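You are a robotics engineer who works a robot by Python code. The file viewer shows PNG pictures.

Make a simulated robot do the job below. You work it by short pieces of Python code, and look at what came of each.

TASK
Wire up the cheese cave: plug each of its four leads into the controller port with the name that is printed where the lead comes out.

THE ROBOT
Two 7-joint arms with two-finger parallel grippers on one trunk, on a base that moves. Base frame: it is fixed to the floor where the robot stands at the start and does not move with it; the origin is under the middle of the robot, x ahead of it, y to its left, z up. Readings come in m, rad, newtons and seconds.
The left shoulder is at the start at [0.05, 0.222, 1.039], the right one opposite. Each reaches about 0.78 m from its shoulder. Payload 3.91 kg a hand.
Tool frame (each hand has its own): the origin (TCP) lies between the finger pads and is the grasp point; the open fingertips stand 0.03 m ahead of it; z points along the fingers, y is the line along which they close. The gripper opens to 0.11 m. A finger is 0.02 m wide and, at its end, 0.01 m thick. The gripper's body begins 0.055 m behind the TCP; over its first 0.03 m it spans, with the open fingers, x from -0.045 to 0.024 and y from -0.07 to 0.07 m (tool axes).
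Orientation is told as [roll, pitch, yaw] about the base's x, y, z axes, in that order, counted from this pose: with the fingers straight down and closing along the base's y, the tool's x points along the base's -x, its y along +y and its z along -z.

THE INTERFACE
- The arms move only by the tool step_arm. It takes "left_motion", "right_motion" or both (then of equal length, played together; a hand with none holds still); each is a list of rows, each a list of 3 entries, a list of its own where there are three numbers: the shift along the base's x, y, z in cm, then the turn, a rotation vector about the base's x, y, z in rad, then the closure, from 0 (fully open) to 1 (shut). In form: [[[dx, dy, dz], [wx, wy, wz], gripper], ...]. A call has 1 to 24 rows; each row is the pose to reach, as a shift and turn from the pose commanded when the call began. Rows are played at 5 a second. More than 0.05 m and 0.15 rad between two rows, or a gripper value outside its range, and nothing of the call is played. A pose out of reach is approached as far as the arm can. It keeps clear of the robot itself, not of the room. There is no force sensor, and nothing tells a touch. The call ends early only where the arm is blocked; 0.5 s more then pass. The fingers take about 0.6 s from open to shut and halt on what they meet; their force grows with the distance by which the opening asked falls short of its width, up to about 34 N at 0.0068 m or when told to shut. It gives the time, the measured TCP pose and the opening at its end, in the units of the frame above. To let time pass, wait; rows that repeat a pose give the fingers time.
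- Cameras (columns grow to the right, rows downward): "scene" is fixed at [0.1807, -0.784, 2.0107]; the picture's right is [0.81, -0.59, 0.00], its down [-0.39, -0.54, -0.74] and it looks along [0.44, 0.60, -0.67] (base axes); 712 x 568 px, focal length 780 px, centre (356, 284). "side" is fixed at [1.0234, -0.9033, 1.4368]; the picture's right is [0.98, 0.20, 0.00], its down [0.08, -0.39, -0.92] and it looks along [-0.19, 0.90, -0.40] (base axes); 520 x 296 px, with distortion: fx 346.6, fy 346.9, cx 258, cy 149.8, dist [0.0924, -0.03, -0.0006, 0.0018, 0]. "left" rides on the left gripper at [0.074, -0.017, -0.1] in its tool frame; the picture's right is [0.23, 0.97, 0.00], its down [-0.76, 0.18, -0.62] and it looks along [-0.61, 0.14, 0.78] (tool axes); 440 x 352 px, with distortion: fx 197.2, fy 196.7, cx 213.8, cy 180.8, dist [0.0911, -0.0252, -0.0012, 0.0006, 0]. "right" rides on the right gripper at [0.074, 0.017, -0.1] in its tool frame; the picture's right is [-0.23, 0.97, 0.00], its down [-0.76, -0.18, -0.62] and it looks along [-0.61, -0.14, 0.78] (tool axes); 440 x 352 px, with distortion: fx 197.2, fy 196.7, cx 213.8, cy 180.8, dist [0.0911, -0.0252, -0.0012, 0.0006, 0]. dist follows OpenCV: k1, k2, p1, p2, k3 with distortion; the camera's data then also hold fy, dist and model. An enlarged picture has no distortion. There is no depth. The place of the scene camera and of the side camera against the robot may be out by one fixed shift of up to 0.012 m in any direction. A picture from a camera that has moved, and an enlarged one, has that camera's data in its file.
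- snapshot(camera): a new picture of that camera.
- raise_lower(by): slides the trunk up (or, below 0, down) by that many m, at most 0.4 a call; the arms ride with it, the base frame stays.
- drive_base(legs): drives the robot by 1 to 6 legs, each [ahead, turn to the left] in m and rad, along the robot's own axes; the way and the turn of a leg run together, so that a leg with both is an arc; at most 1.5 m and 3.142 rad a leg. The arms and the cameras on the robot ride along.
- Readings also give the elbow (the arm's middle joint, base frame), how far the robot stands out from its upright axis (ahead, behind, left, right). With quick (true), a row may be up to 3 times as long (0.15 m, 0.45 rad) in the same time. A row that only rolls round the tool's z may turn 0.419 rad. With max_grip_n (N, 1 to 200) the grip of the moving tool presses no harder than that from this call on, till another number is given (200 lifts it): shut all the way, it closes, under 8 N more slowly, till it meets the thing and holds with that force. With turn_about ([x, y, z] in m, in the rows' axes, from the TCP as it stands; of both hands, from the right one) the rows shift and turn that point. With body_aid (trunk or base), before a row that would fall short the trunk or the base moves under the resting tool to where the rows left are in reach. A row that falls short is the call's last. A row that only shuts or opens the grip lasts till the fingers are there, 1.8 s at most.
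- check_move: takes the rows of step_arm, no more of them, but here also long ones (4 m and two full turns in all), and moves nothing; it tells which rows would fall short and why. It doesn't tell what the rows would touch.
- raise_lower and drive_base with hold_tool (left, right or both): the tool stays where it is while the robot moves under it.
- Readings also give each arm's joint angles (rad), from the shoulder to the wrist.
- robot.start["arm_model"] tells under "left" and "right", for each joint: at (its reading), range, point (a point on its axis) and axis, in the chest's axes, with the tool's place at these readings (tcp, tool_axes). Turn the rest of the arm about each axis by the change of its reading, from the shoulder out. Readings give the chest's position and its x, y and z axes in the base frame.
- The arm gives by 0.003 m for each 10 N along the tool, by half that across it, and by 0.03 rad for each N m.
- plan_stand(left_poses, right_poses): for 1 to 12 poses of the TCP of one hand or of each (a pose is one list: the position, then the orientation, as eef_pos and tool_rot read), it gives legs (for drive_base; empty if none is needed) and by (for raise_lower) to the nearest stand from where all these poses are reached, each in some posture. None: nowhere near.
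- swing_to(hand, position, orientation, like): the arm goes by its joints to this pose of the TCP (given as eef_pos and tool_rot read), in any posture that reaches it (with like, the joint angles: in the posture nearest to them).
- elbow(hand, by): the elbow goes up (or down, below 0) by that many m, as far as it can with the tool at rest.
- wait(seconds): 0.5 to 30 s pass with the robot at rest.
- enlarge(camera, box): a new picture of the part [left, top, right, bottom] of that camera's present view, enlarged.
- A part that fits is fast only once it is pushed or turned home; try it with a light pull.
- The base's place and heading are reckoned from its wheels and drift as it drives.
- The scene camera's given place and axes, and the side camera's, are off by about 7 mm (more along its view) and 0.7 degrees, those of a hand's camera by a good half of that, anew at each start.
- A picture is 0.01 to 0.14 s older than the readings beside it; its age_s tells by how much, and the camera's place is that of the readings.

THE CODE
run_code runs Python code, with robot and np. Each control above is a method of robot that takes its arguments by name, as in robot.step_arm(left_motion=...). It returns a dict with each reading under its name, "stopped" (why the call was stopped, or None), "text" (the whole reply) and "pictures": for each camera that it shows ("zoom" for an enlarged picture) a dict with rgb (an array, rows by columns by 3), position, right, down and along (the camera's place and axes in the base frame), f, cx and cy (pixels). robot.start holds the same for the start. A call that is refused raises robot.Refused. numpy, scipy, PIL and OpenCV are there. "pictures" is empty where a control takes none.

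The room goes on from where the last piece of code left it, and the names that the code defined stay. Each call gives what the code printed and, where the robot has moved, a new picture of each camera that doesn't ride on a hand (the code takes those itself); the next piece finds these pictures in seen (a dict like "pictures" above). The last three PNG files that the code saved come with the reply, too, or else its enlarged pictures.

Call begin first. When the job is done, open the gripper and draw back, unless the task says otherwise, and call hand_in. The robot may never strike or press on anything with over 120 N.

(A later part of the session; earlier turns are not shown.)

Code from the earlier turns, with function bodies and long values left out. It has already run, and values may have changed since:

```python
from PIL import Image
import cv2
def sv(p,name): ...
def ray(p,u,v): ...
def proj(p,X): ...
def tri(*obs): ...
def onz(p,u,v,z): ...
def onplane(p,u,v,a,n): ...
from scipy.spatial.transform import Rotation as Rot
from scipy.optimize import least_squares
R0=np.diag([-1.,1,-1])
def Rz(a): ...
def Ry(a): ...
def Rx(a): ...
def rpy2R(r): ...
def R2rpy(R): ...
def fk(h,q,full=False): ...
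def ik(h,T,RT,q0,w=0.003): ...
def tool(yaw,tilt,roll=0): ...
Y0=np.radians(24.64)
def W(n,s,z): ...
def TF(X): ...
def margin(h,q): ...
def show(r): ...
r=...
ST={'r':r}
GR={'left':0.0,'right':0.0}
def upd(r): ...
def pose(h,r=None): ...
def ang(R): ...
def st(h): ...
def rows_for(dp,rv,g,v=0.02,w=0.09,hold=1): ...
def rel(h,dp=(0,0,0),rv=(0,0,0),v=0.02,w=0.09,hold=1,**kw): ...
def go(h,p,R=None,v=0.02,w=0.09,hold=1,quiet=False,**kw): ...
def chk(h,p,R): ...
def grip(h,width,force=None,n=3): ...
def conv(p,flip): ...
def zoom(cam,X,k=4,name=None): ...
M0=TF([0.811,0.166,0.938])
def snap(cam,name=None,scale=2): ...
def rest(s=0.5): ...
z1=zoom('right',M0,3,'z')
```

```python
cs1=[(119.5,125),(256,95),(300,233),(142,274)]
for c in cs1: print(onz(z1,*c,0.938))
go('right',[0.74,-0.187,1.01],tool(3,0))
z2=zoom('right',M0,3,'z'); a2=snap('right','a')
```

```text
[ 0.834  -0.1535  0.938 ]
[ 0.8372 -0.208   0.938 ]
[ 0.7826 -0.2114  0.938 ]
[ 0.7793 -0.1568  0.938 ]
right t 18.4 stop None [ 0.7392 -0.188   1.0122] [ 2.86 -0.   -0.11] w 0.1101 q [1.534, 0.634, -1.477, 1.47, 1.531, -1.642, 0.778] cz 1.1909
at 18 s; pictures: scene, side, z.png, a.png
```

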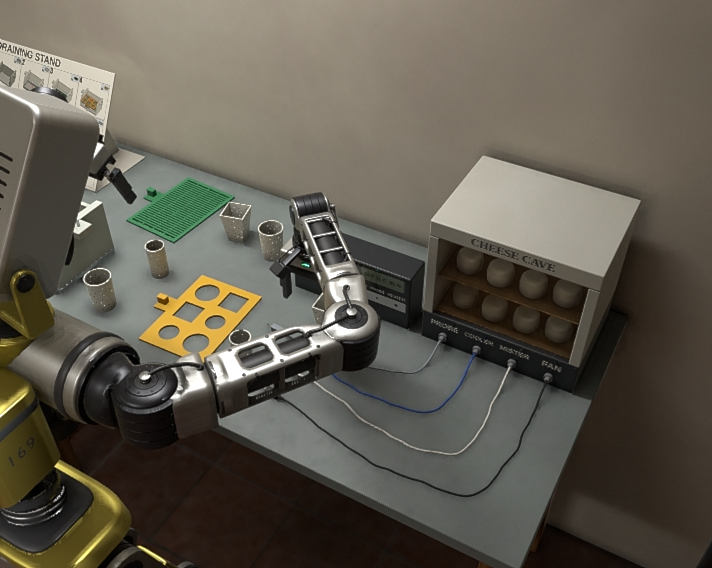

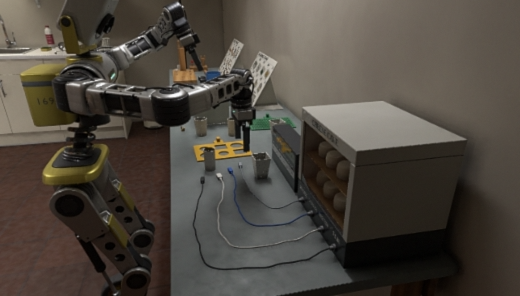

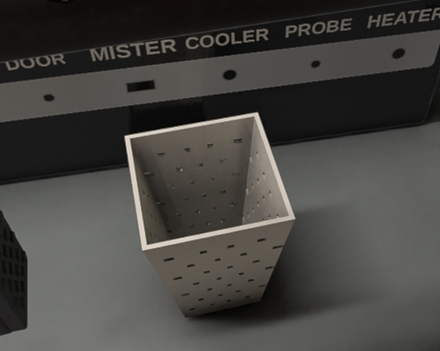

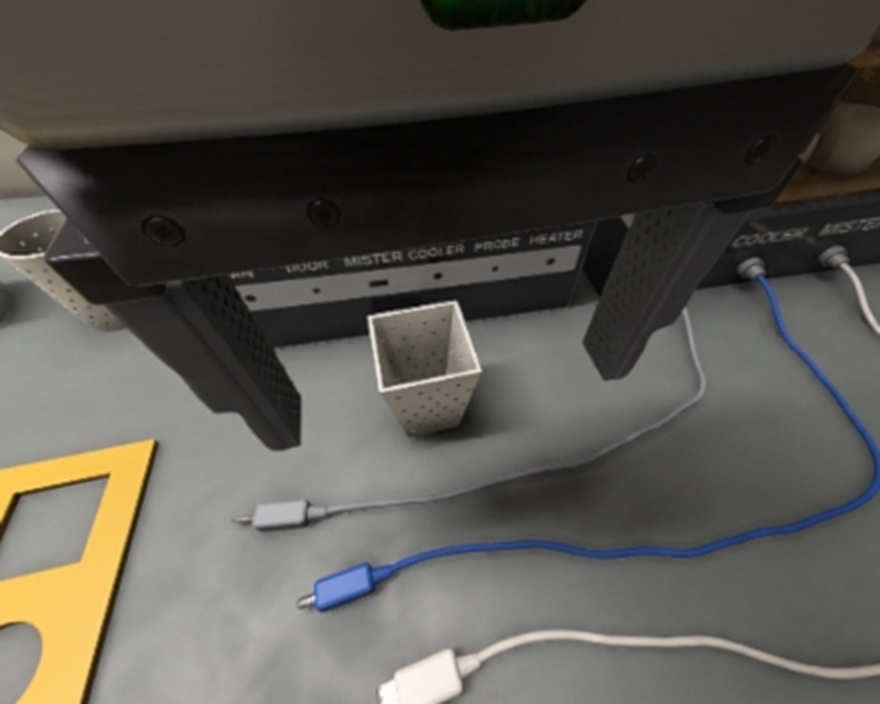

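```python
cs2=[(124.5,135),(257.5,112),(295.5,219),(142,250.5)]
cc=[tri((z1,*a),(z2,*b)) for a,b in zip(cs1,cs2)]
for c in cc: print(c)
M0=np.mean([c[0] for c in cc],0); print(M0)
print('bottom',onz(z2,189,318,0.862),onz(z2,260,302,0.862))
for a,b in [((38,60),(49,97.5)),((223.5,31),(229.5,75)),((311.5,17),(315.5,64)),((397,3),(398.5,53.5))]: print(tri((z1,*a),(z2,*b)))
go('right',[M0[0],M0[1],1.0],tool(3.4,0))
go('right',[M0[0],M0[1],0.94],tool(3.4,0),v=0.012)
a=snap('right','a'); z=zoom('side',M0,5,'z')
```

```text
(array([ 0.8352, -0.1532,  0.9356]), [0.0001, 0.0001])
(array([ 0.8382, -0.2084,  0.9361]), [0.0002, 0.0002])
(array([ 0.7833, -0.2121,  0.9351]), [0.0002, 0.0002])
(array([ 0.7802, -0.1565,  0.9344]), [0.0, 0.0])
[ 0.8092 -0.1826  0.9353]
bottom [ 0.7866 -0.1682  0.862 ] [ 0.7888 -0.2015  0.862 ]
(array([ 0.8848, -0.1167,  0.9155]), [0.0001, 0.0001])
(array([ 0.8849, -0.2036,  0.9161]), [0.0, 0.0])
(array([ 0.885 , -0.247 ,  0.9166]), [0.0002, 0.0002])
(array([ 0.8859, -0.2908,  0.9163]), [0.0002, 0.0002])
right t 19.6 stop None [ 0.8101 -0.1803  0.9982] [ 3.44 -0.11 -0.06] w 0.1101 q [1.522, 0.408, -1.477, 1.012, 1.492, -1.616, 0.536] cz 1.1908
right t 21.1 stop None [ 0.8097 -0.1847  0.9414] [ 3.44 -0.06 -0.17] w 0.1101 q [1.421, 0.403, -1.487, 0.99, 1.44, -1.518, 0.52] cz 1.1908
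at 21 s; pictures: scene, side, a.png, z.png
```

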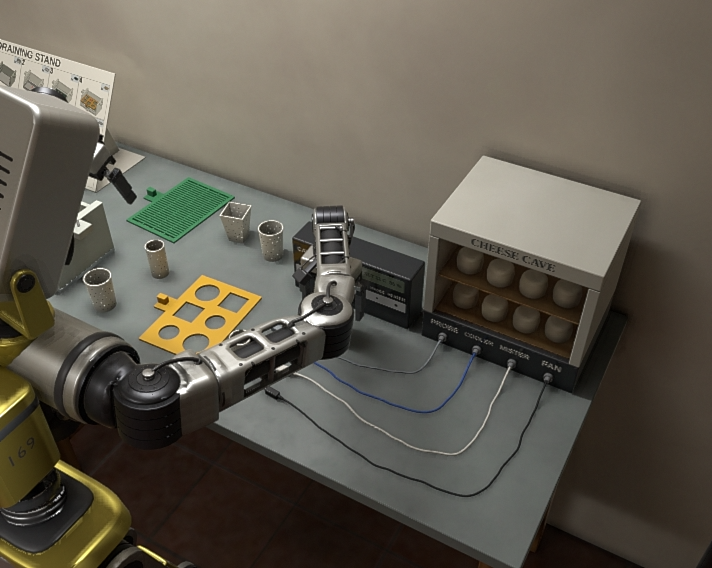

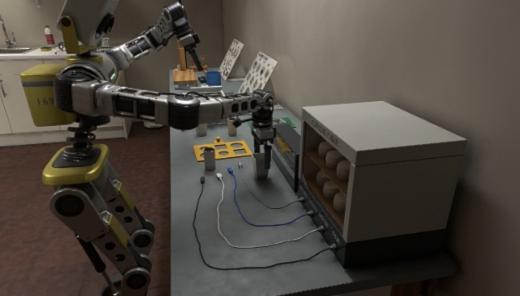

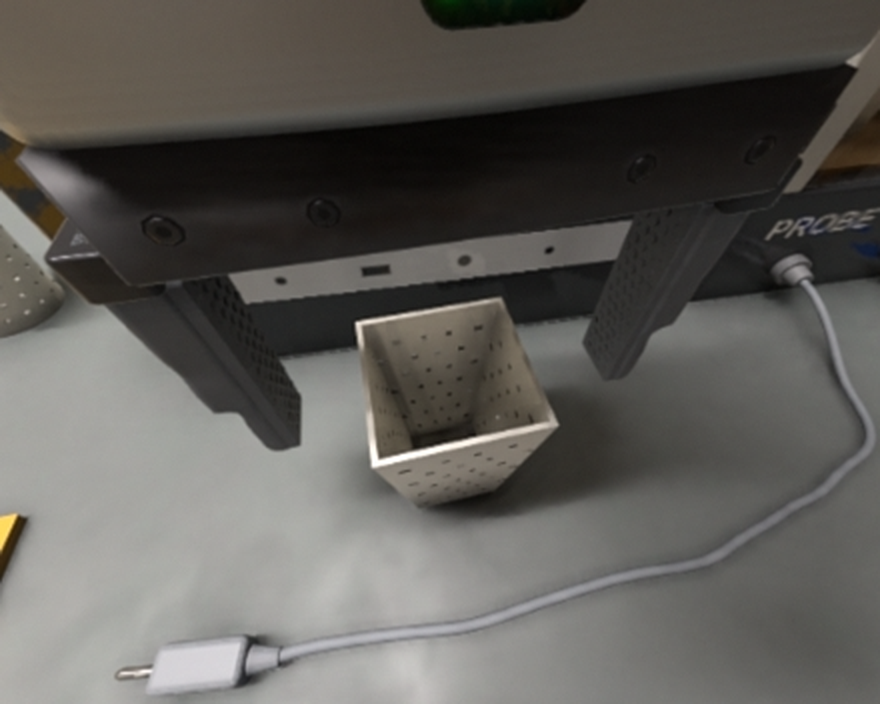

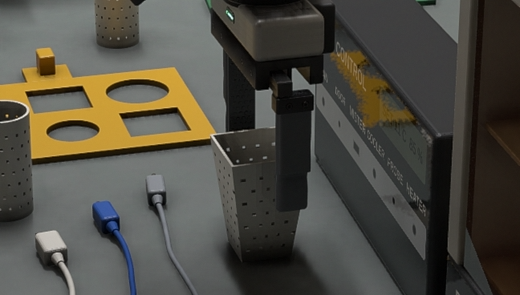

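```python
rest(); st('right')
go('right',[M0[0],M0[1],0.94],tool(3.4,0),hold=3)
grip('right',0.065)
grip('right',0.0,force=12,n=5); rest(); st('right')
MG=pose('right')
rel('right',[0,0,0.02],v=0.007); rel('right',[-0.01,0,0.10],v=0.02); st('right')
a=snap('right','a'); z=zoom('side',pose('right')[0]+[0,0,-0.03],3,'z')
```

```text
right t 21.6 stop None [ 0.8097 -0.1847  0.9415] [ 3.44 -0.06 -0.17] w 0.1101 q [1.421, 0.403, -1.487, 0.991, 1.44, -1.518, 0.52] cz 1.1908
right t 22.6 stop None [ 0.8095 -0.1811  0.9383] [3.38 0.34 0.11] w 0.1101 q [1.447, 0.41, -1.538, 1.011, 1.48, -1.491, 0.536] cz 1.1871
right width 0.0651 None
right width 0.0548 None
right t 26.3 stop None [ 0.8095 -0.1812  0.9382] [3.38 0.34 0.11] w 0.0548 q [1.447, 0.41, -1.538, 1.009, 1.48, -1.491, 0.536] cz 1.1871
right t 29.1 stop None [ 0.7973 -0.1798  1.0598] [3.38 0.34 0.  ] w 0.0548 q [1.641, 0.443, -1.468, 1.087, 1.562, -1.71, 0.583] cz 1.1875
at 29 s; pictures: scene, side, a.png, z.png
```

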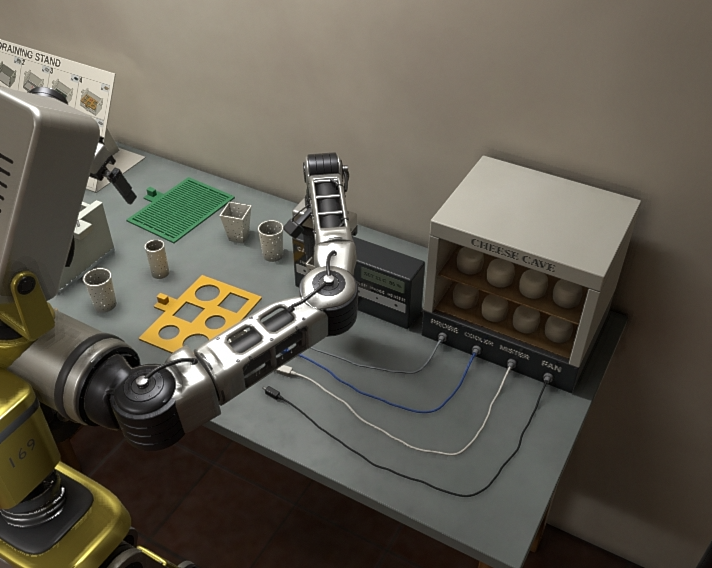

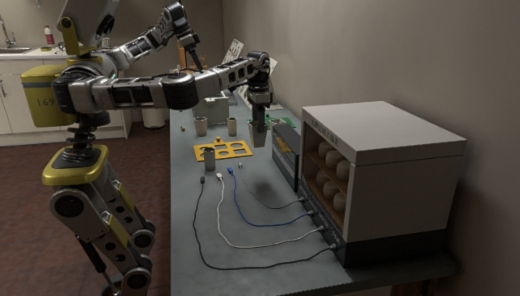

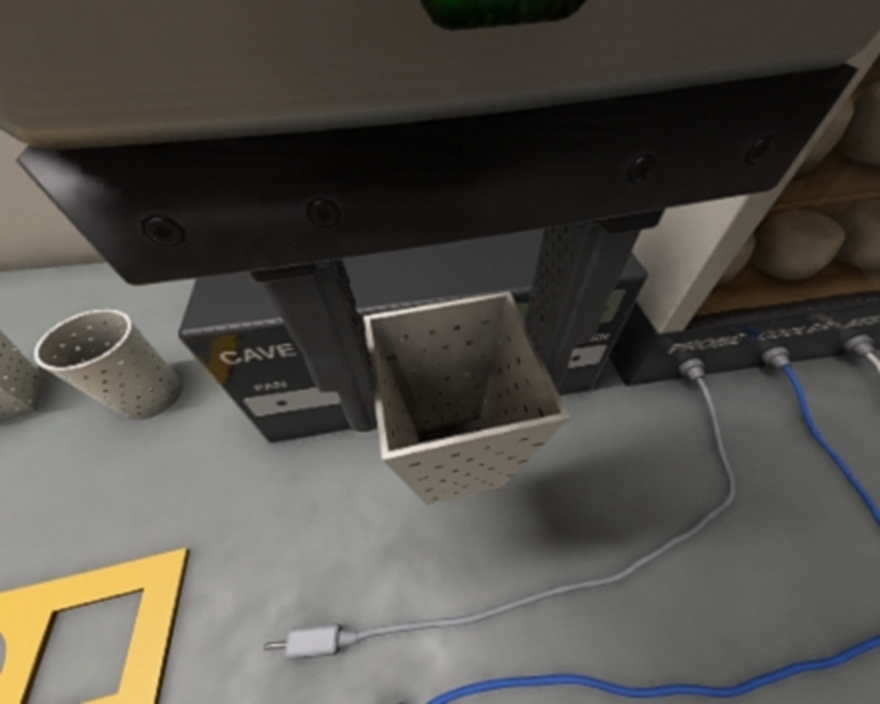

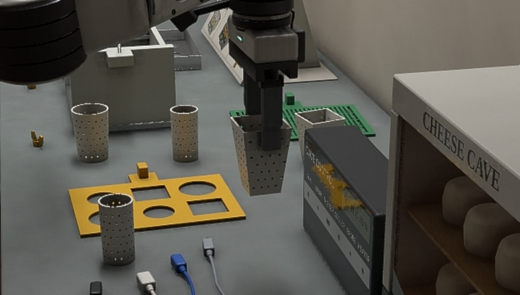

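```python
print(chk('right',[0.548,0.02,1.05],tool(3.4,0)))
go('right',[0.548,0.02,1.05],tool(3.4,0),v=0.02)
go('right',[0.548,0.02,0.965],tool(3.4,0),v=0.015)
a=snap('right','a'); z=zoom('side',pose('right')[0]+[0,0,-0.03],3,'z')
```

```text
every row is in reach
right t 32.7 stop None [0.5485 0.0179 1.0497] [ 3.32 -0.06  0.06] w 0.0548 q [1.585, 0.208, -1.426, 1.939, 1.639, -1.7, 1.674] cz 1.1929
right t 34.3 stop None [0.5477 0.0206 0.9642] [ 3.32 -0.17  0.17] w 0.0548 q [1.461, 0.208, -1.59, 1.937, 1.459, -1.567, 1.665] cz 1.1905
at 34 s; pictures: scene, side, a.png, z.png
```

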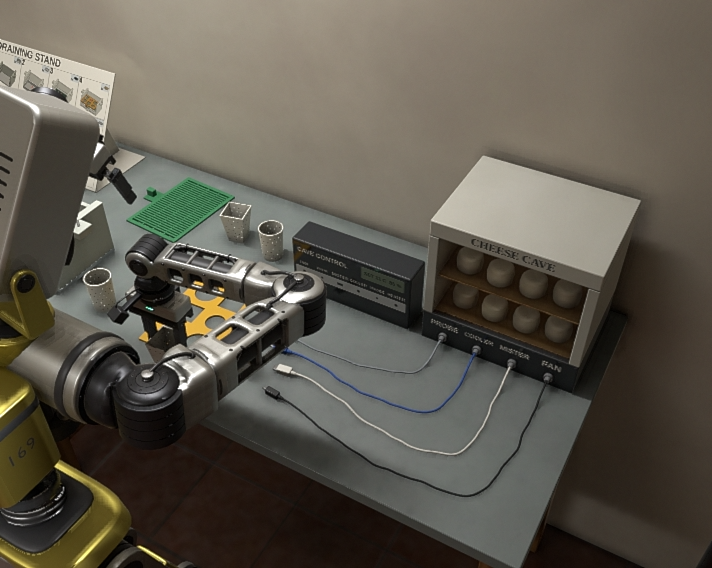

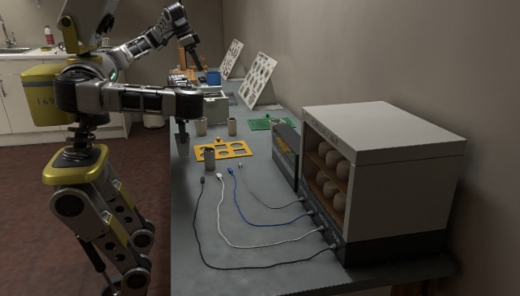

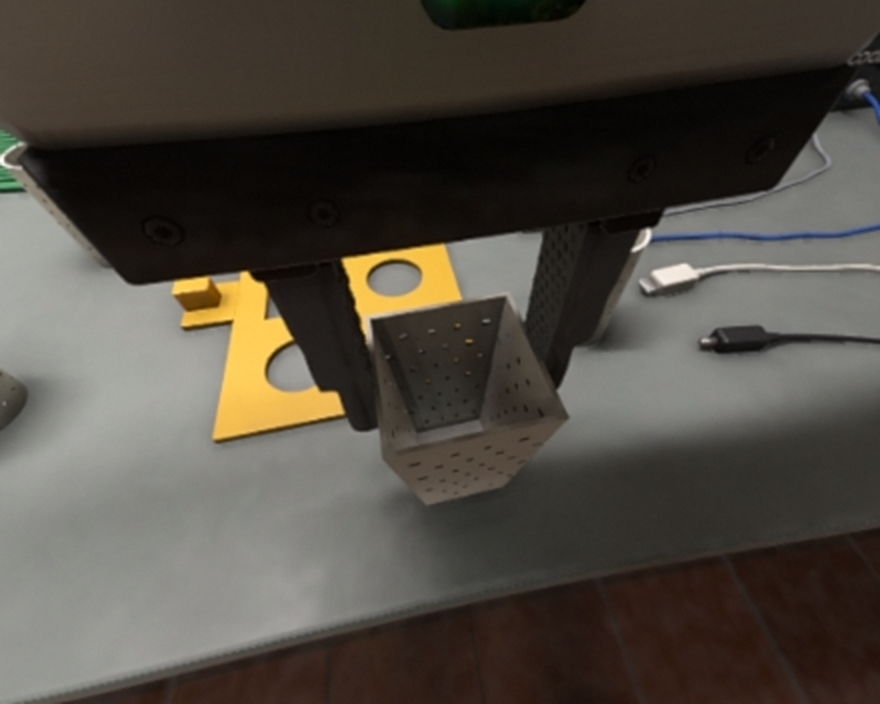

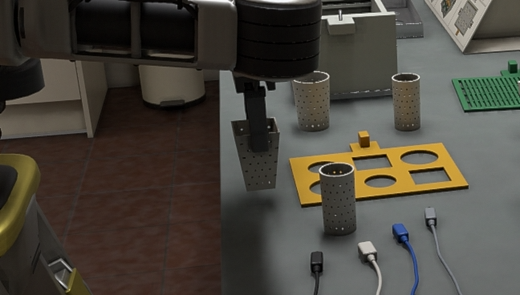

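```python
go('right',[0.552,0.02,0.944],tool(3.4,0),v=0.007,hold=2)
rel('right',[0,0,0.938-pose('right')[0][2]],v=0.002,hold=2); st('right')
MP=pose('right')
GR['right']=0.45; grip('right',0.062); grip('right',0.09)
rel('right',[0,0,0.11],v=0.015); st('right')
a=snap('right','a'); z=zoom('side',[0.55,0.02,0.9],3,'z')
```

```text
right t 36.1 stop None [0.5525 0.0211 0.9448] [ 3.89 -0.11  0.23] w 0.0548 q [1.428, 0.208, -1.621, 1.915, 1.414, -1.538, 1.639] cz 1.1905
right t 37.4 stop None [0.5528 0.0214 0.939 ] [ 3.89 -0.11  0.23] w 0.0548 q [1.417, 0.209, -1.632, 1.909, 1.4, -1.531, 1.635] cz 1.1906
right width 0.0619 None
right width 0.0899 None
right t 41.4 stop None [0.5516 0.0208 1.048 ] [ 3.72  0.06 -0.06] w 0.0899 q [1.62, 0.199, -1.435, 1.918, 1.665, -1.691, 1.655] cz 1.1848
at 41 s; pictures: scene, side, a.png, z.png
```

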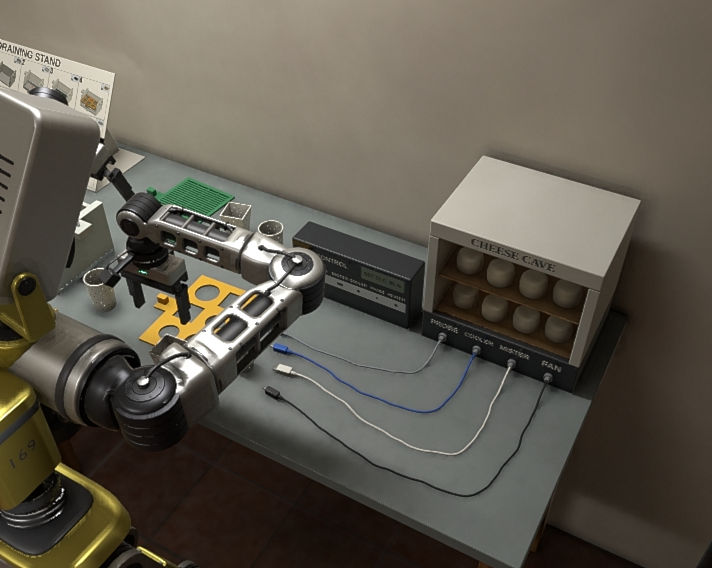

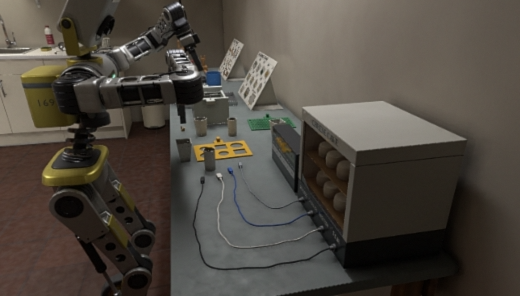

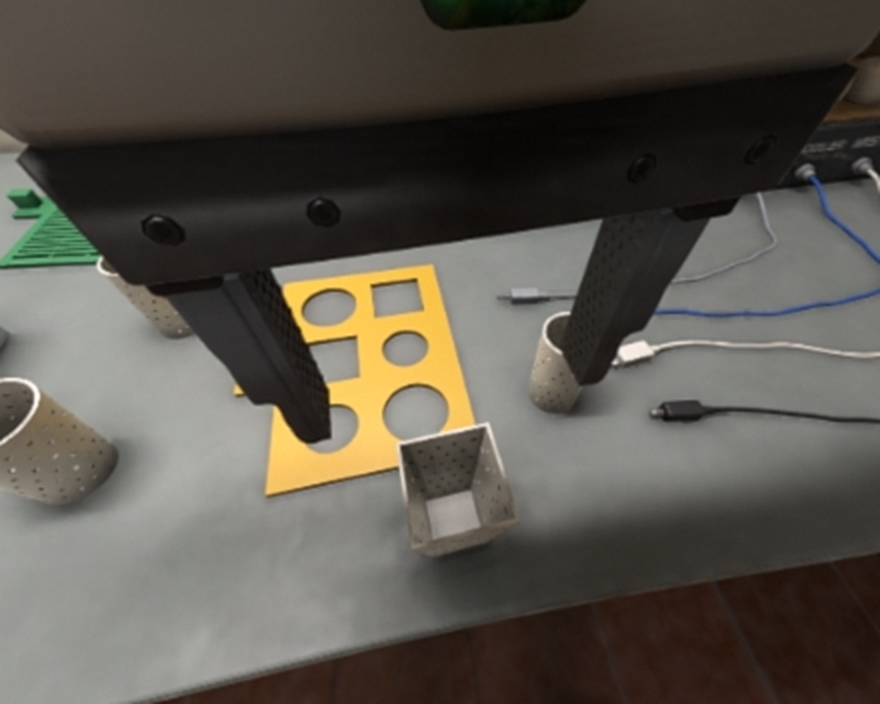

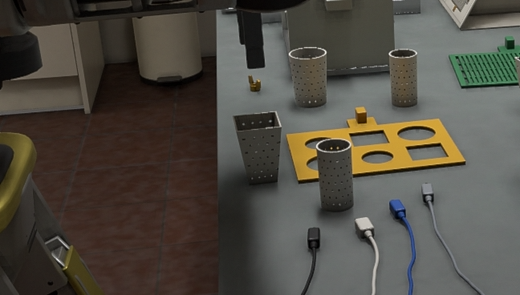

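```python
from scipy import ndimage as ndi
PN=['FAN','DOOR','MISTER','COOLER','PROBE','HEATER']
PORT={n:np.array([0.885,-0.0732-0.0435*i,0.916]) for i,n in enumerate(PN)}
def blob(z,X,rad=0.0075,dbg=None):
    uv=proj(z,X); dist=np.linalg.norm(X-z['position']); pm=z['f']/dist
    g=ndi.gaussian_filter(z['rgb'].astype(float).mean(2),0.7); H,Wd=g.shape
    yy,xx=np.mgrid[:H,:Wd]; near=(xx-uv[0])**2+(yy-uv[1])**2<(rad*pm)**2
    if near.sum()<50: return None
    hi=np.percentile(g[near],65); lo=np.percentile(g[near],1.5)
    if hi-lo<20: return None
    lab,nl=ndi.label(g<(hi+lo)/2); best=None
    for i in range(1,nl+1):
        m=lab==i; A=m.sum()/pm**2
        if A<2.5e-6 or A>9e-5: continue
        ys,xs=np.nonzero(m)
        if xs.min()==0 or ys.min()==0 or xs.max()==Wd-1 or ys.max()==H-1: continue
        c=np.array([xs.mean(),ys.mean()]); d=np.linalg.norm(c-uv)/pm
        if d<0.007 and (best is None or d<best[0]): best=(d,c,A)
    return best
def montage(ims,name,cols=3,size=None):
    ims=[np.array(Image.fromarray(i).resize(size or (440,352))) for i in ims]
    while len(ims)%cols: ims.append(ims[0]*0)
    Image.fromarray(np.vstack([np.hstack(ims[i:i+cols]) for i in range(0,len(ims),cols)])).save(name+'.png')
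OBS={'right':[],'left':[]}
def seeports(h,names=PN):
    ims=[]; p=snap(h)
    for n in names:
        u,v=proj(p,PORT[n])
        if not(25<u<415 and 20<v<332): continue
        z=zoom(h,PORT[n],5); b=blob(z,PORT[n]); im=z['rgb'].copy()
        if b is not None:
            OBS[h].append((n,{k:v for k,v in z.items() if k!='rgb'},b[1],b[2])); cv2.drawMarker(im,tuple(int(round(x)) for x in b[1]),(255,0,0),cv2.MARKER_CROSS,10,1)
        ims.append(im)
    return ims
grip('right',0.11)
go('right',[0.74,-0.18,1.04],tool(0,22))
ims=[]
for p_,y_,t_ in [([0.80,-0.18,0.96],0,22),([0.81,-0.18,0.98],35,22),([0.81,-0.16,0.98],-25,22)]:
    go('right',p_,tool(y_,t_)); rest(); ims+=seeports('right')
montage(ims,'m',6,(220,176)); print(len(OBS['right']))
```

```text
right width 0.1101 None
right t 45.7 stop None [ 0.7425 -0.1802  1.041 ] [ 0.08 21.89  0.21] w 0.1101 q [1.599, 0.766, -1.491, 1.801, 1.288, -1.461, 1.033] cz 1.1825
right t 47.3 stop None [ 0.7979 -0.1781  0.9583] [ 0.06 22.   -0.27] w 0.1101 q [1.471, 0.641, -1.573, 1.524, 1.183, -1.271, 0.935] cz 1.18
right t 49.7 stop None [ 0.8114 -0.1818  0.9819] [34.95 22.06  0.16] w 0.1101 q [1.464, 0.681, -1.48, 1.408, 1.443, -1.201, 0.115] cz 1.18
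right t 53.3 stop None [ 0.8078 -0.1596  0.9783] [-24.57  21.94   0.32] w 0.1101 q [1.508, 0.487, -1.573, 1.403, 1.147, -1.442, 1.374] cz 1.1851
16
at 54 s; pictures: scene, side, m.png
```

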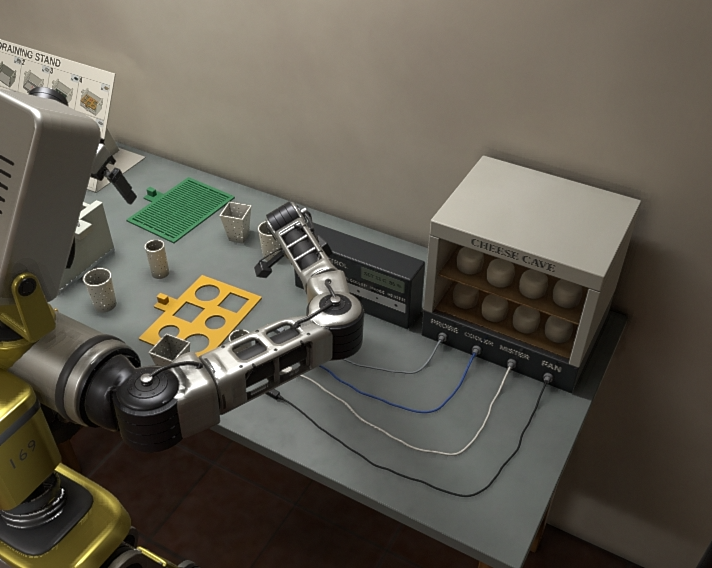

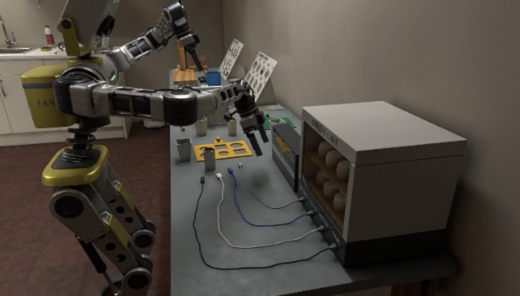

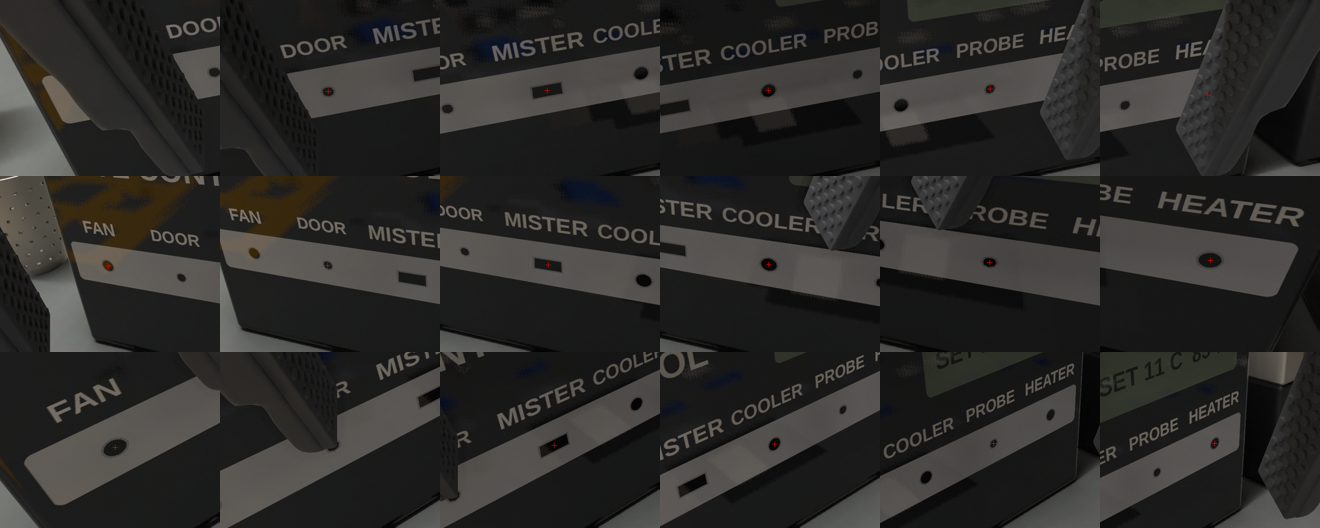

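```python
ims=[]
for p_,y_,t_,r_ in [([0.78,-0.14,0.99],0,0,0),([0.80,-0.20,0.97],0,38,0),([0.78,-0.20,1.0],10,20,20),([0.78,-0.16,1.0],10,20,-20),([0.835,-0.12,0.955],0,22,0),([0.835,-0.23,0.955],0,22,0),([0.81,-0.18,0.99],60,22,0)]:
    go('right',p_,tool(y_,t_,r_)); rest(); ims+=seeports('right')
montage(ims,'m',6,(220,176)); print(len(OBS['right']))
CAL={'right':np.zeros(6),'left':np.zeros(6)}
def cal(z,c=None):
    h=z.get('cam')
    if h not in CAL: return z
    c=CAL[h] if c is None else c; p,R=z['tool']; q=dict(z)
    dR=R@Rot.from_rotvec(c[3:]).as_matrix()@R.T
    q['position']=z['position']+R@c[:3]
    for k in ['right','down','along']: q[k]=dR@z[k]
    return q
def fitR():
    def ports(x): return {n:np.array([x[6],x[7],x[8]])+Rz(x[9])@np.array([0,-x[10]*(i-2.5),0]) for i,n in enumerate(PN)}
    def f(x):
        Pp=ports(x); res=[]
        for n,z,uv,A in OBS['right']:
            q=cal(z,x[:6]); res+=list((proj(q,Pp[n])-uv)/z['f']*np.linalg.norm(Pp[n]-q['position'])*1000)
        return np.r_[res,x[:3]/0.004*0.3,x[3:6]/0.007*0.3]
    s=least_squares(f,np.r_[np.zeros(6),0.885,-0.182,0.916,0,0.0435],loss='soft_l1',f_scale=0.4,x_scale=0.01)
    return s,ports(s.x)
s,Pp=fitR(); print(s.x); print(Pp); res=s.fun[:-6].reshape(-1,2)
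for o,rr in zip(OBS['right'],res): print(o[0],rr.round(2),round(o[3]*1e6,1),end=' | ')
```

```text
right t 55.5 stop None [ 0.7818 -0.1407  0.9911] [0.11 0.11 0.06] w 0.1101 q [1.511, 0.41, -1.475, 1.185, 1.494, -1.616, 0.761] cz 1.1851
right t 58.2 stop None [ 0.7986 -0.2002  0.97  ] [-0.29 37.76  0.  ] w 0.1101 q [1.391, 0.787, -1.548, 1.742, 0.843, -1.141, 1.112] cz 1.1871
right t 60.5 stop None [ 0.7794 -0.2002  1.0009] [10.01 20.01 20.13] w 0.1101 q [1.398, 0.846, -1.379, 1.536, 1.59, -1.154, 0.531] cz 1.1871
right t 63.0 stop None [ 0.7814 -0.1596  0.9989] [ 10.01  20.54 -20.45] w 0.1101 q [1.588, 0.508, -1.667, 1.585, 1.087, -1.529, 0.862] cz 1.1875
right t 64.9 stop None [ 0.8348 -0.1199  0.9543] [-0.33 21.6   0.05] w 0.1101 q [1.433, 0.396, -1.534, 1.246, 1.161, -1.272, 0.904] cz 1.1875
right t 67.0 stop None [ 0.8363 -0.2324  0.9538] [ 0.29 21.49  0.32] w 0.1101 q [1.407, 0.649, -1.497, 1.3, 1.22, -1.213, 0.689] cz 1.1903
right t 71.0 stop None [ 0.809  -0.1777  0.9912] [60.23 22.17 -0.11] w 0.1101 q [1.419, 0.648, -1.388, 1.283, 1.593, -1.274, -0.457] cz 1.1898
50
[ 0.0009  0.0048  0.0025 -0.0007  0.0003  0.0112  0.8836 -0.178   0.9122
 -0.0059  0.0435]
{'FAN': array([ 0.8843, -0.0694,  0.9122]), 'DOOR': array([ 0.884 , -0.1129,  0.9122]), 'MISTER': array([ 0.8838, -0.1563,  0.9122]), 'COOLER': array([ 0.8835, -0.1998,  0.9122]), 'PROBE': array([ 0.8833, -0.2432,  0.9122]), 'HEATER': array([ 0.883 , -0.2867,  0.9122])}
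DOOR [-0.11  0.33] 16.6 | MISTER [0.1  0.32] 67.3 | COOLER [0.28 0.28] 27.7 | PROBE [0.37 0.3 ] 14.3 | HEATER [ 2.07 -2.62] 3.1 | FAN [ 0.21 -0.48] 24.1 | DOOR [ 0.06 -0.44] 11.4 | MISTER [-0.16 -0.4 ] 57.5 | COOLER [-0.31 -0.34] 29.0 | PROBE [-0.66 -0.36] 17.7 | HEATER [-1.2  -0.38] 52.0 | FAN [-1.97  1.07] 50.5 | MISTER [-1.03  0.34] 59.5 | COOLER [-0.82  0.16] 22.9 | PROBE [-0.71 -0.08] 10.7 | HEATER [-0.6  -0.16] 21.4 | FAN [-0.12  0.33] 27.8 | DOOR [-0.14  0.38] 12.1 | MISTER [-0.21  0.47] 53.7 | COOLER [-0.36  0.59] 22.6 | PROBE [-0.42  0.67] 12.2 | FAN [-0.72 -0.2 ] 51.6 | MISTER [-0.46 -0.54] 78.4 | COOLER [-0.34 -0.69] 31.7 | PROBE [-0.24 -0.9 ] 15.3 | HEATER [-0.16 -1.07] 33.2 | FAN [ 0.49 -0.49] 27.6 | DOOR [ 0.36 -0.42] 12.9 | MISTER [ 0.25 -0.21] 57.8 | COOLER [ 0.3  -0.13] 26.7 | PROBE [ 0.33 -0.05] 14.2 | DOOR [0.01 0.12] 15.0 | MISTER [0.11 0.11] 65.0 | COOLER [0.03 0.13] 27.2 | PROBE [0.08 0.05] 13.6 | HEATER [0.11 0.02] 30.9 | FAN [0.32 0.16] 31.6 | DOOR [0.39 0.08] 13.4 | MISTER [0.46 0.1 ] 59.8 | PROBE [0.59 0.02] 16.0 | HEATER [0.63 0.04] 37.4 | DOOR [-0.01 -0.12] 21.8 | COOLER [ 0.35 -0.19] 28.5 | PROBE [ 0.43 -0.29] 13.0 | HEATER [ 0.54 -0.31] 28.1 | FAN [0.97 1.27] 17.8 | DOOR [0.69 1.03] 9.5 | MISTER [0.2 0.8] 53.4 | COOLER [-0.19  0.6 ] 31.9 | PROBE [-1.12  0.16] 23.0 |
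at 72 s; pictures: scene, side, m.png
```

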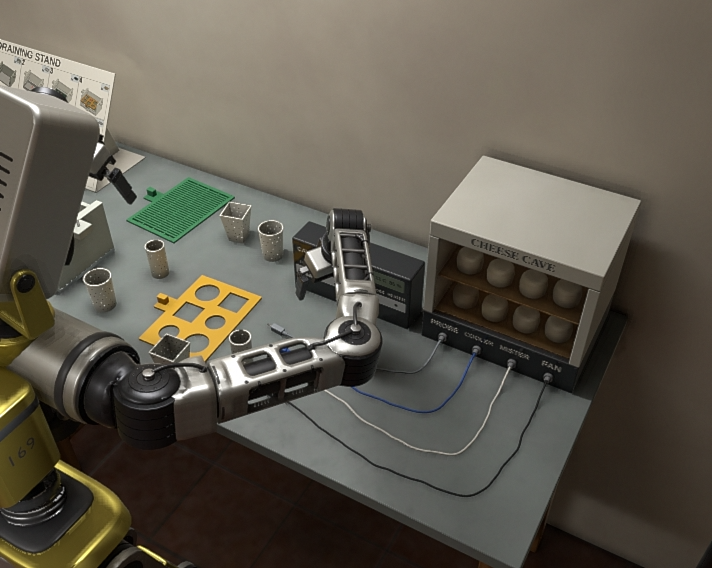

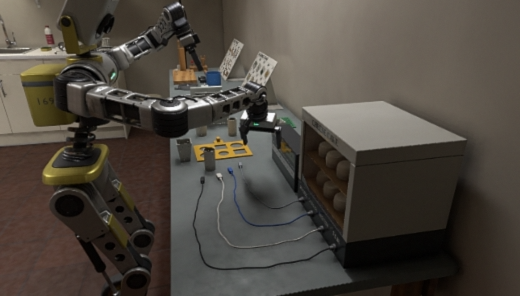

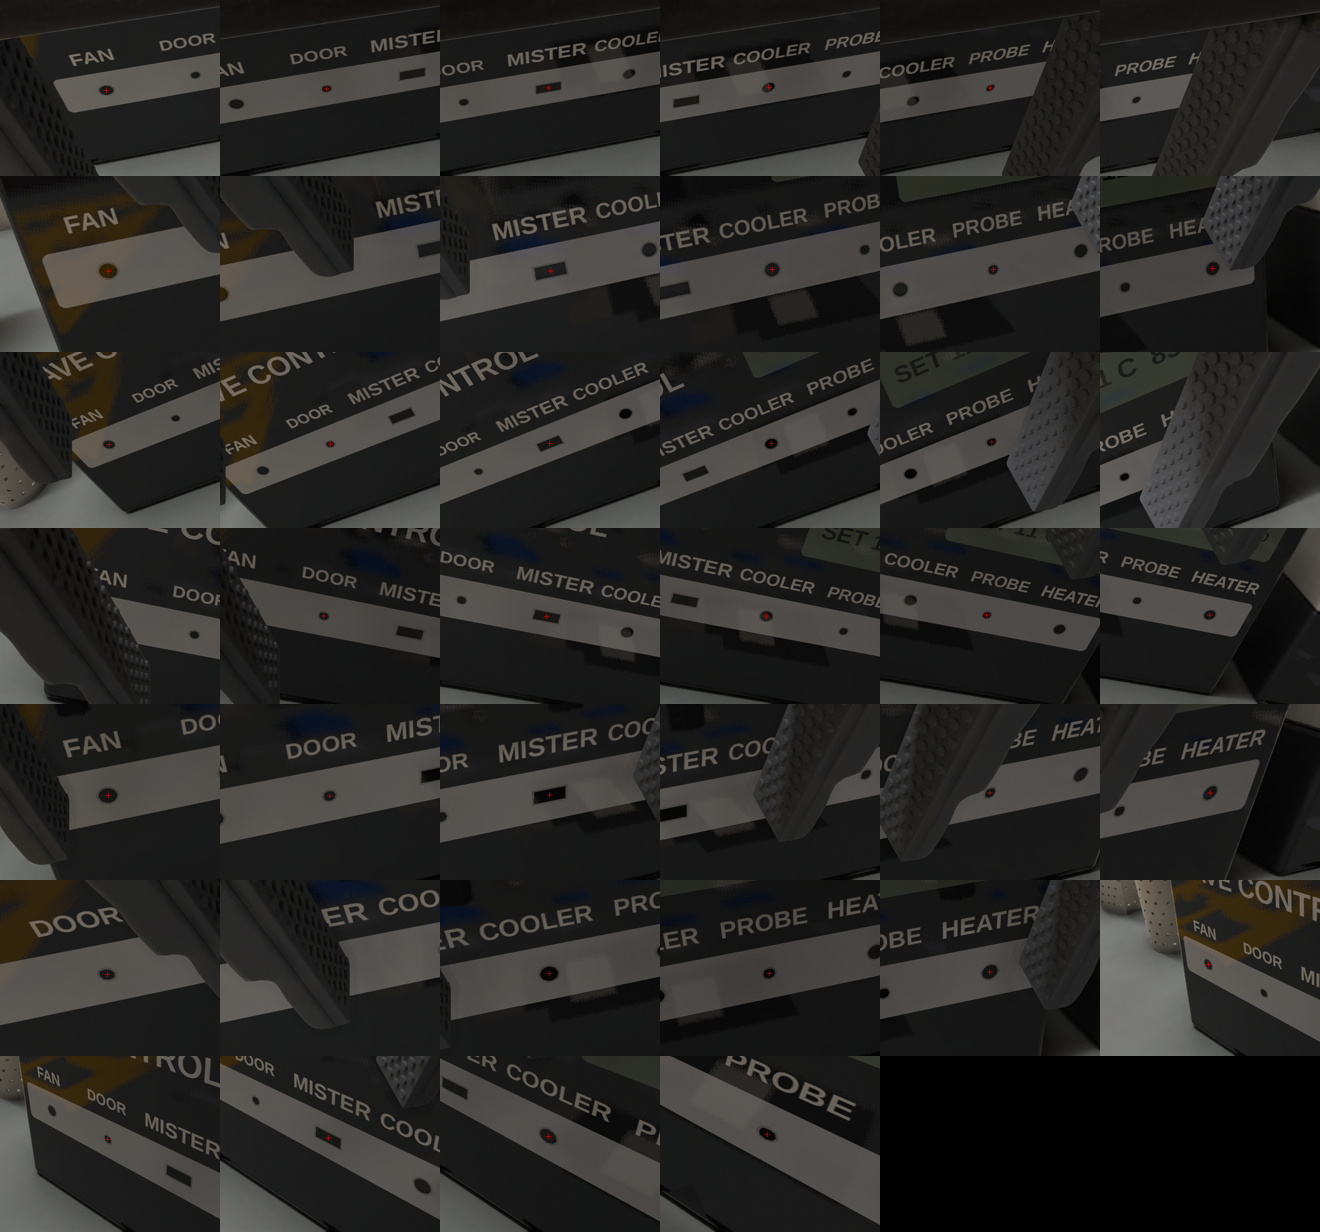

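```python
CAL['right']=s.x[:6].copy(); PORT=Pp; FY=np.degrees(s.x[9])
for a_,b_ in zip(cs1,cs2): print(tri((cal(z1),*a_),(cal(z2),*b_)))
def big(z,name,k=2): Image.fromarray(z['rgb']).resize((z['rgb'].shape[1]*k,z['rgb'].shape[0]*k),Image.BICUBIC).save(name+'.png')
def px(u,v,k=2): return ((u+0.5)/k-0.5,(v+0.5)/k-0.5)
G=np.array([0.749,-0.090,0.866])
go('right',[0.76,-0.11,0.98],tool(40,15)); rest()
g1=cal(zoom('right',G,3)); big(g1,'g1')
go('right',[0.749,-0.10,0.94],tool(83,22)); rest()
g2=cal(zoom('right',G,3)); big(g2,'g2'); a=snap('right','a')
```

```text
(array([ 0.8342, -0.1499,  0.9331]), [0.0003, 0.0003])
(array([ 0.8366, -0.2052,  0.9335]), [0.0005, 0.0005])
(array([ 0.7816, -0.2082,  0.9326]), [0.0005, 0.0005])
(array([ 0.7791, -0.1526,  0.9319]), [0.0003, 0.0003])
right t 72.9 stop None [ 0.7582 -0.1108  0.9796] [39.76 14.95 -0.22] w 0.1101 q [1.463, 0.565, -1.504, 1.545, 1.403, -1.328, 0.284] cz 1.1903
right t 75.6 stop None [ 0.7497 -0.0996  0.9411] [83.24 22.17  0.27] w 0.1101 q [1.368, 0.576, -1.482, 1.419, 1.648, -1.215, -0.667] cz 1.183
at 76 s; pictures: scene, side, g1.png, g2.png, a.png
```

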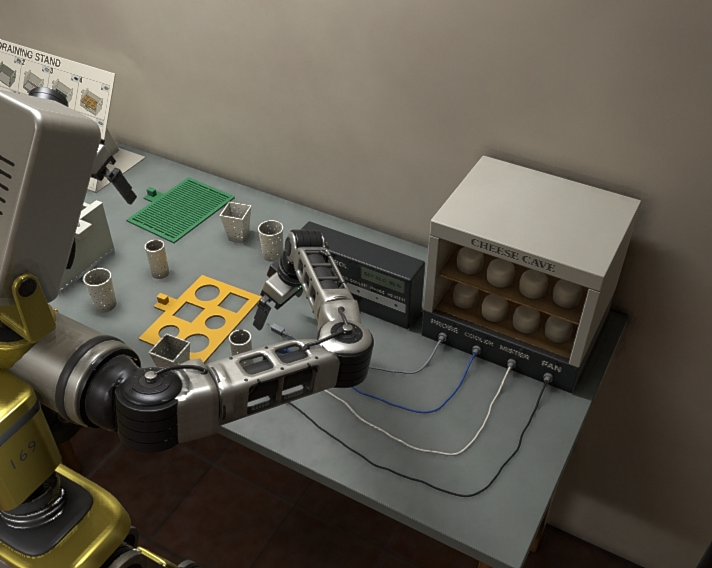

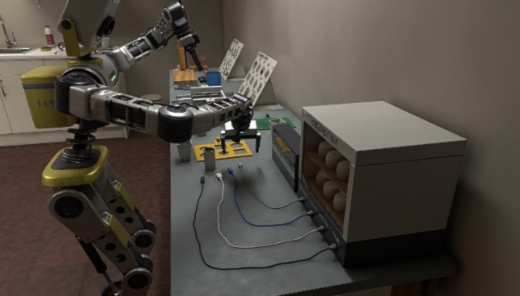

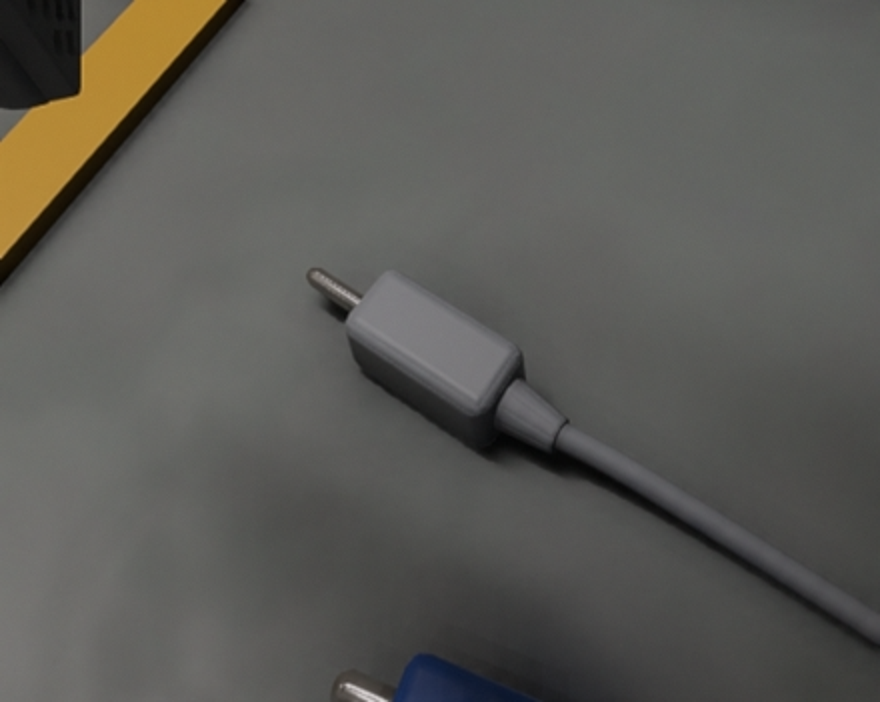

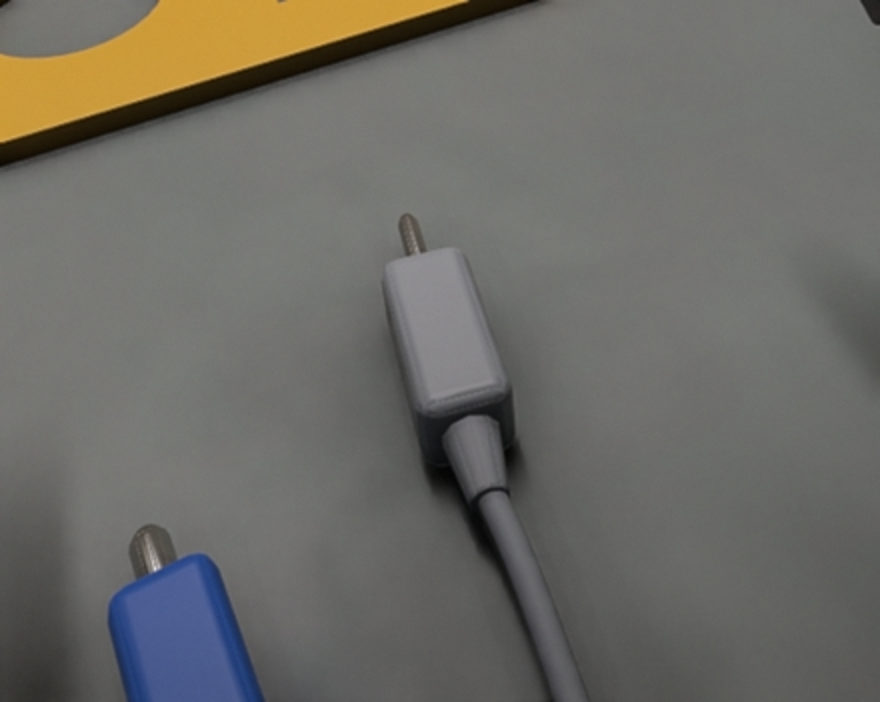

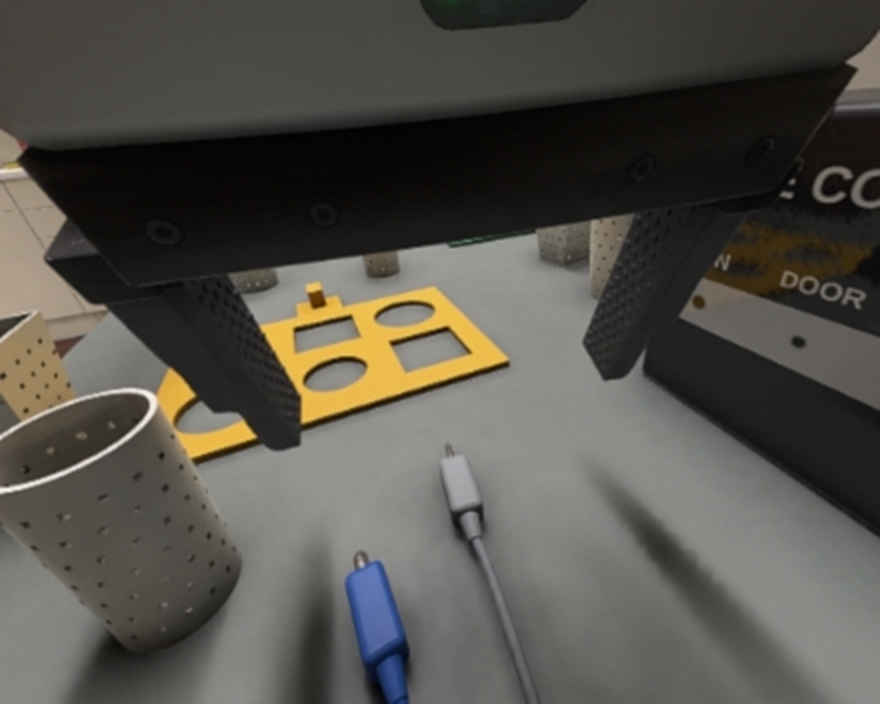

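```python
def T2(a,b,A=None,B=None): return tri((A or g1,*px(*a)),(B or g2,*px(*b)))
tip=T2((316,277),(408,222)); rel_=T2((560,437),(491,499)); print(tip,rel_); d=tip[0]-rel_[0]; print(np.linalg.norm(d),np.degrees(np.arctan2(d[1],d[0])),np.degrees(np.arcsin(d[2]/np.linalg.norm(d))))
for nm,a_,b_ in [('FL',(349,320),(387,265)),('FR',(391,271),(459,249)),('BL',(476,408),(423,412)),('BR',(520,351),(508,388)),('BLbot',(484,448),(431,466)),('blue tip',(349,690),(150,543))]: print(nm,T2(a_,b_))
def drawbox(z,c,R,dims,im,k=2,col=(255,0,0)):
    import itertools
    V=np.array(list(itertools.product([-1,1],repeat=3)))
    uv=[(proj(z,c+R@(v*np.array(dims)/2))+0.5)*k-0.5 for v in V]
    for i in range(8):
        for j in range(i):
            if np.abs(V[i]-V[j]).sum()==2: cv2.line(im,tuple(np.round(uv[i]*16).astype(int)),tuple(np.round(uv[j]*16).astype(int)),col,1,cv2.LINE_AA,4)
def up(z,k=2): return np.array(Image.fromarray(z['rgb']).resize((z['rgb'].shape[1]*k,z['rgb'].shape[0]*k),Image.BICUBIC))
grip('right',0.036); rest()
p,R=pose('right'); zf=cal(zoom('right',p+R@[0,0,0.015],3)); im=up(zf); w_=ST['r']['right_grip_width']
for sg in (-1,1): drawbox(zf,p+R@[0,sg*(w_/2+0.005),0.015],R,[0.02,0.01,0.03],im)
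Image.fromarray(im).save('f.png')
```

```text
(array([ 0.7507, -0.0591,  0.8604]), [0.0005, 0.0005]) (array([ 0.7446, -0.1095,  0.8595]), [0.0007, 0.0007])
0.05079258199455554 83.10117560186941 1.0093362269215724
FL (array([ 0.7437, -0.0716,  0.8662]), [0.0009, 0.0009])
FR (array([ 0.7549, -0.0727,  0.8652]), [0.0005, 0.0005])
BL (array([ 0.7403, -0.0973,  0.865 ]), [0.0011, 0.0011])
BR (array([ 0.7517, -0.0992,  0.8653]), [0.0005, 0.0005])
BLbot (array([ 0.74  , -0.0979,  0.8538]), [0.0008, 0.0008])
blue tip (array([ 0.702 , -0.0987,  0.8613]), [0.001, 0.001])
right width 0.0378 None
at 83 s; pictures: scene, side, f.png
```

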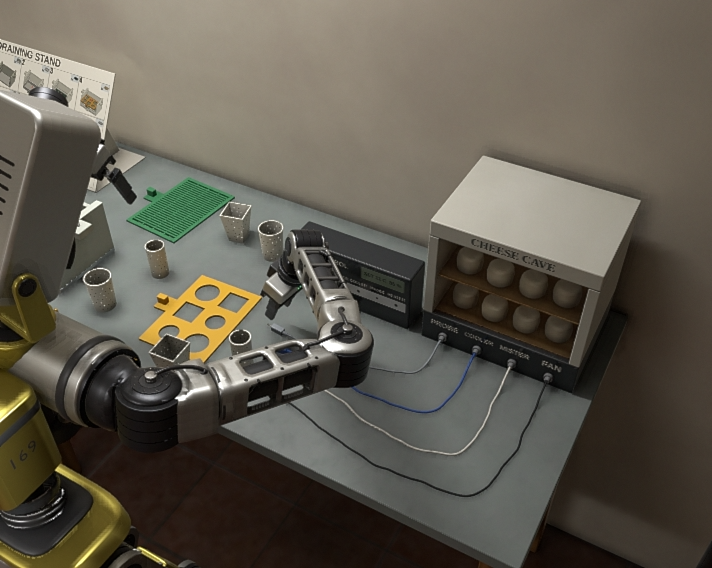

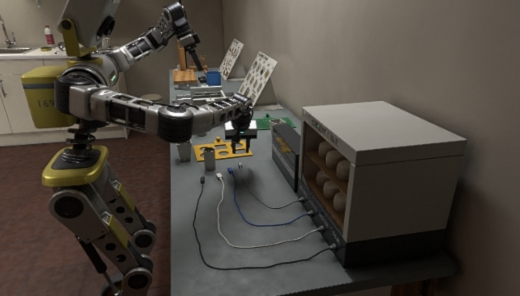

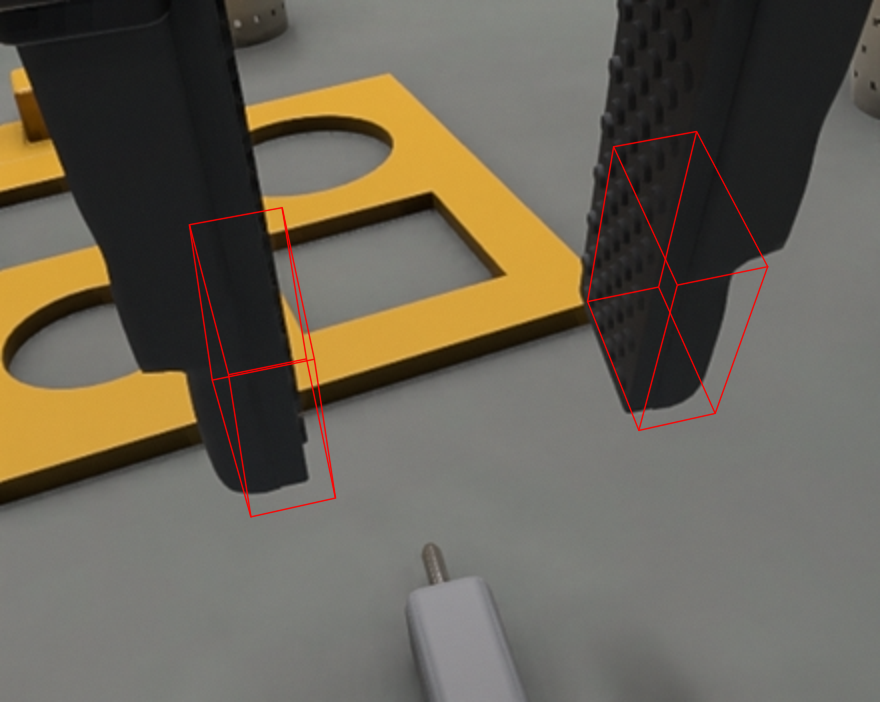

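```python
rest(); print(ST['r']['right_grip_width'])
p,R=pose('right')
def toolpt(x,y,z,h='right'):
    p,R=pose(h); return p+R@np.array([x,y,z])
FO=[];ims=[]
for wd in (0.02,0.08):
    grip('right',wd,force=200); rest(); w_=ST['r']['right_grip_width']
    for sg in (1,-1):
        z=zoom('right',toolpt(0.01,sg*w_/2,0.028),6); FO.append((z,sg,w_)); ims.append(np.clip(z['rgb']*1.6,0,255).astype(np.uint8))
montage(ims,'m',2)
```

```text
0.0357
right width 0.0198 None
right width 0.0797 None
at 86 s; pictures: scene, side, m.png
```

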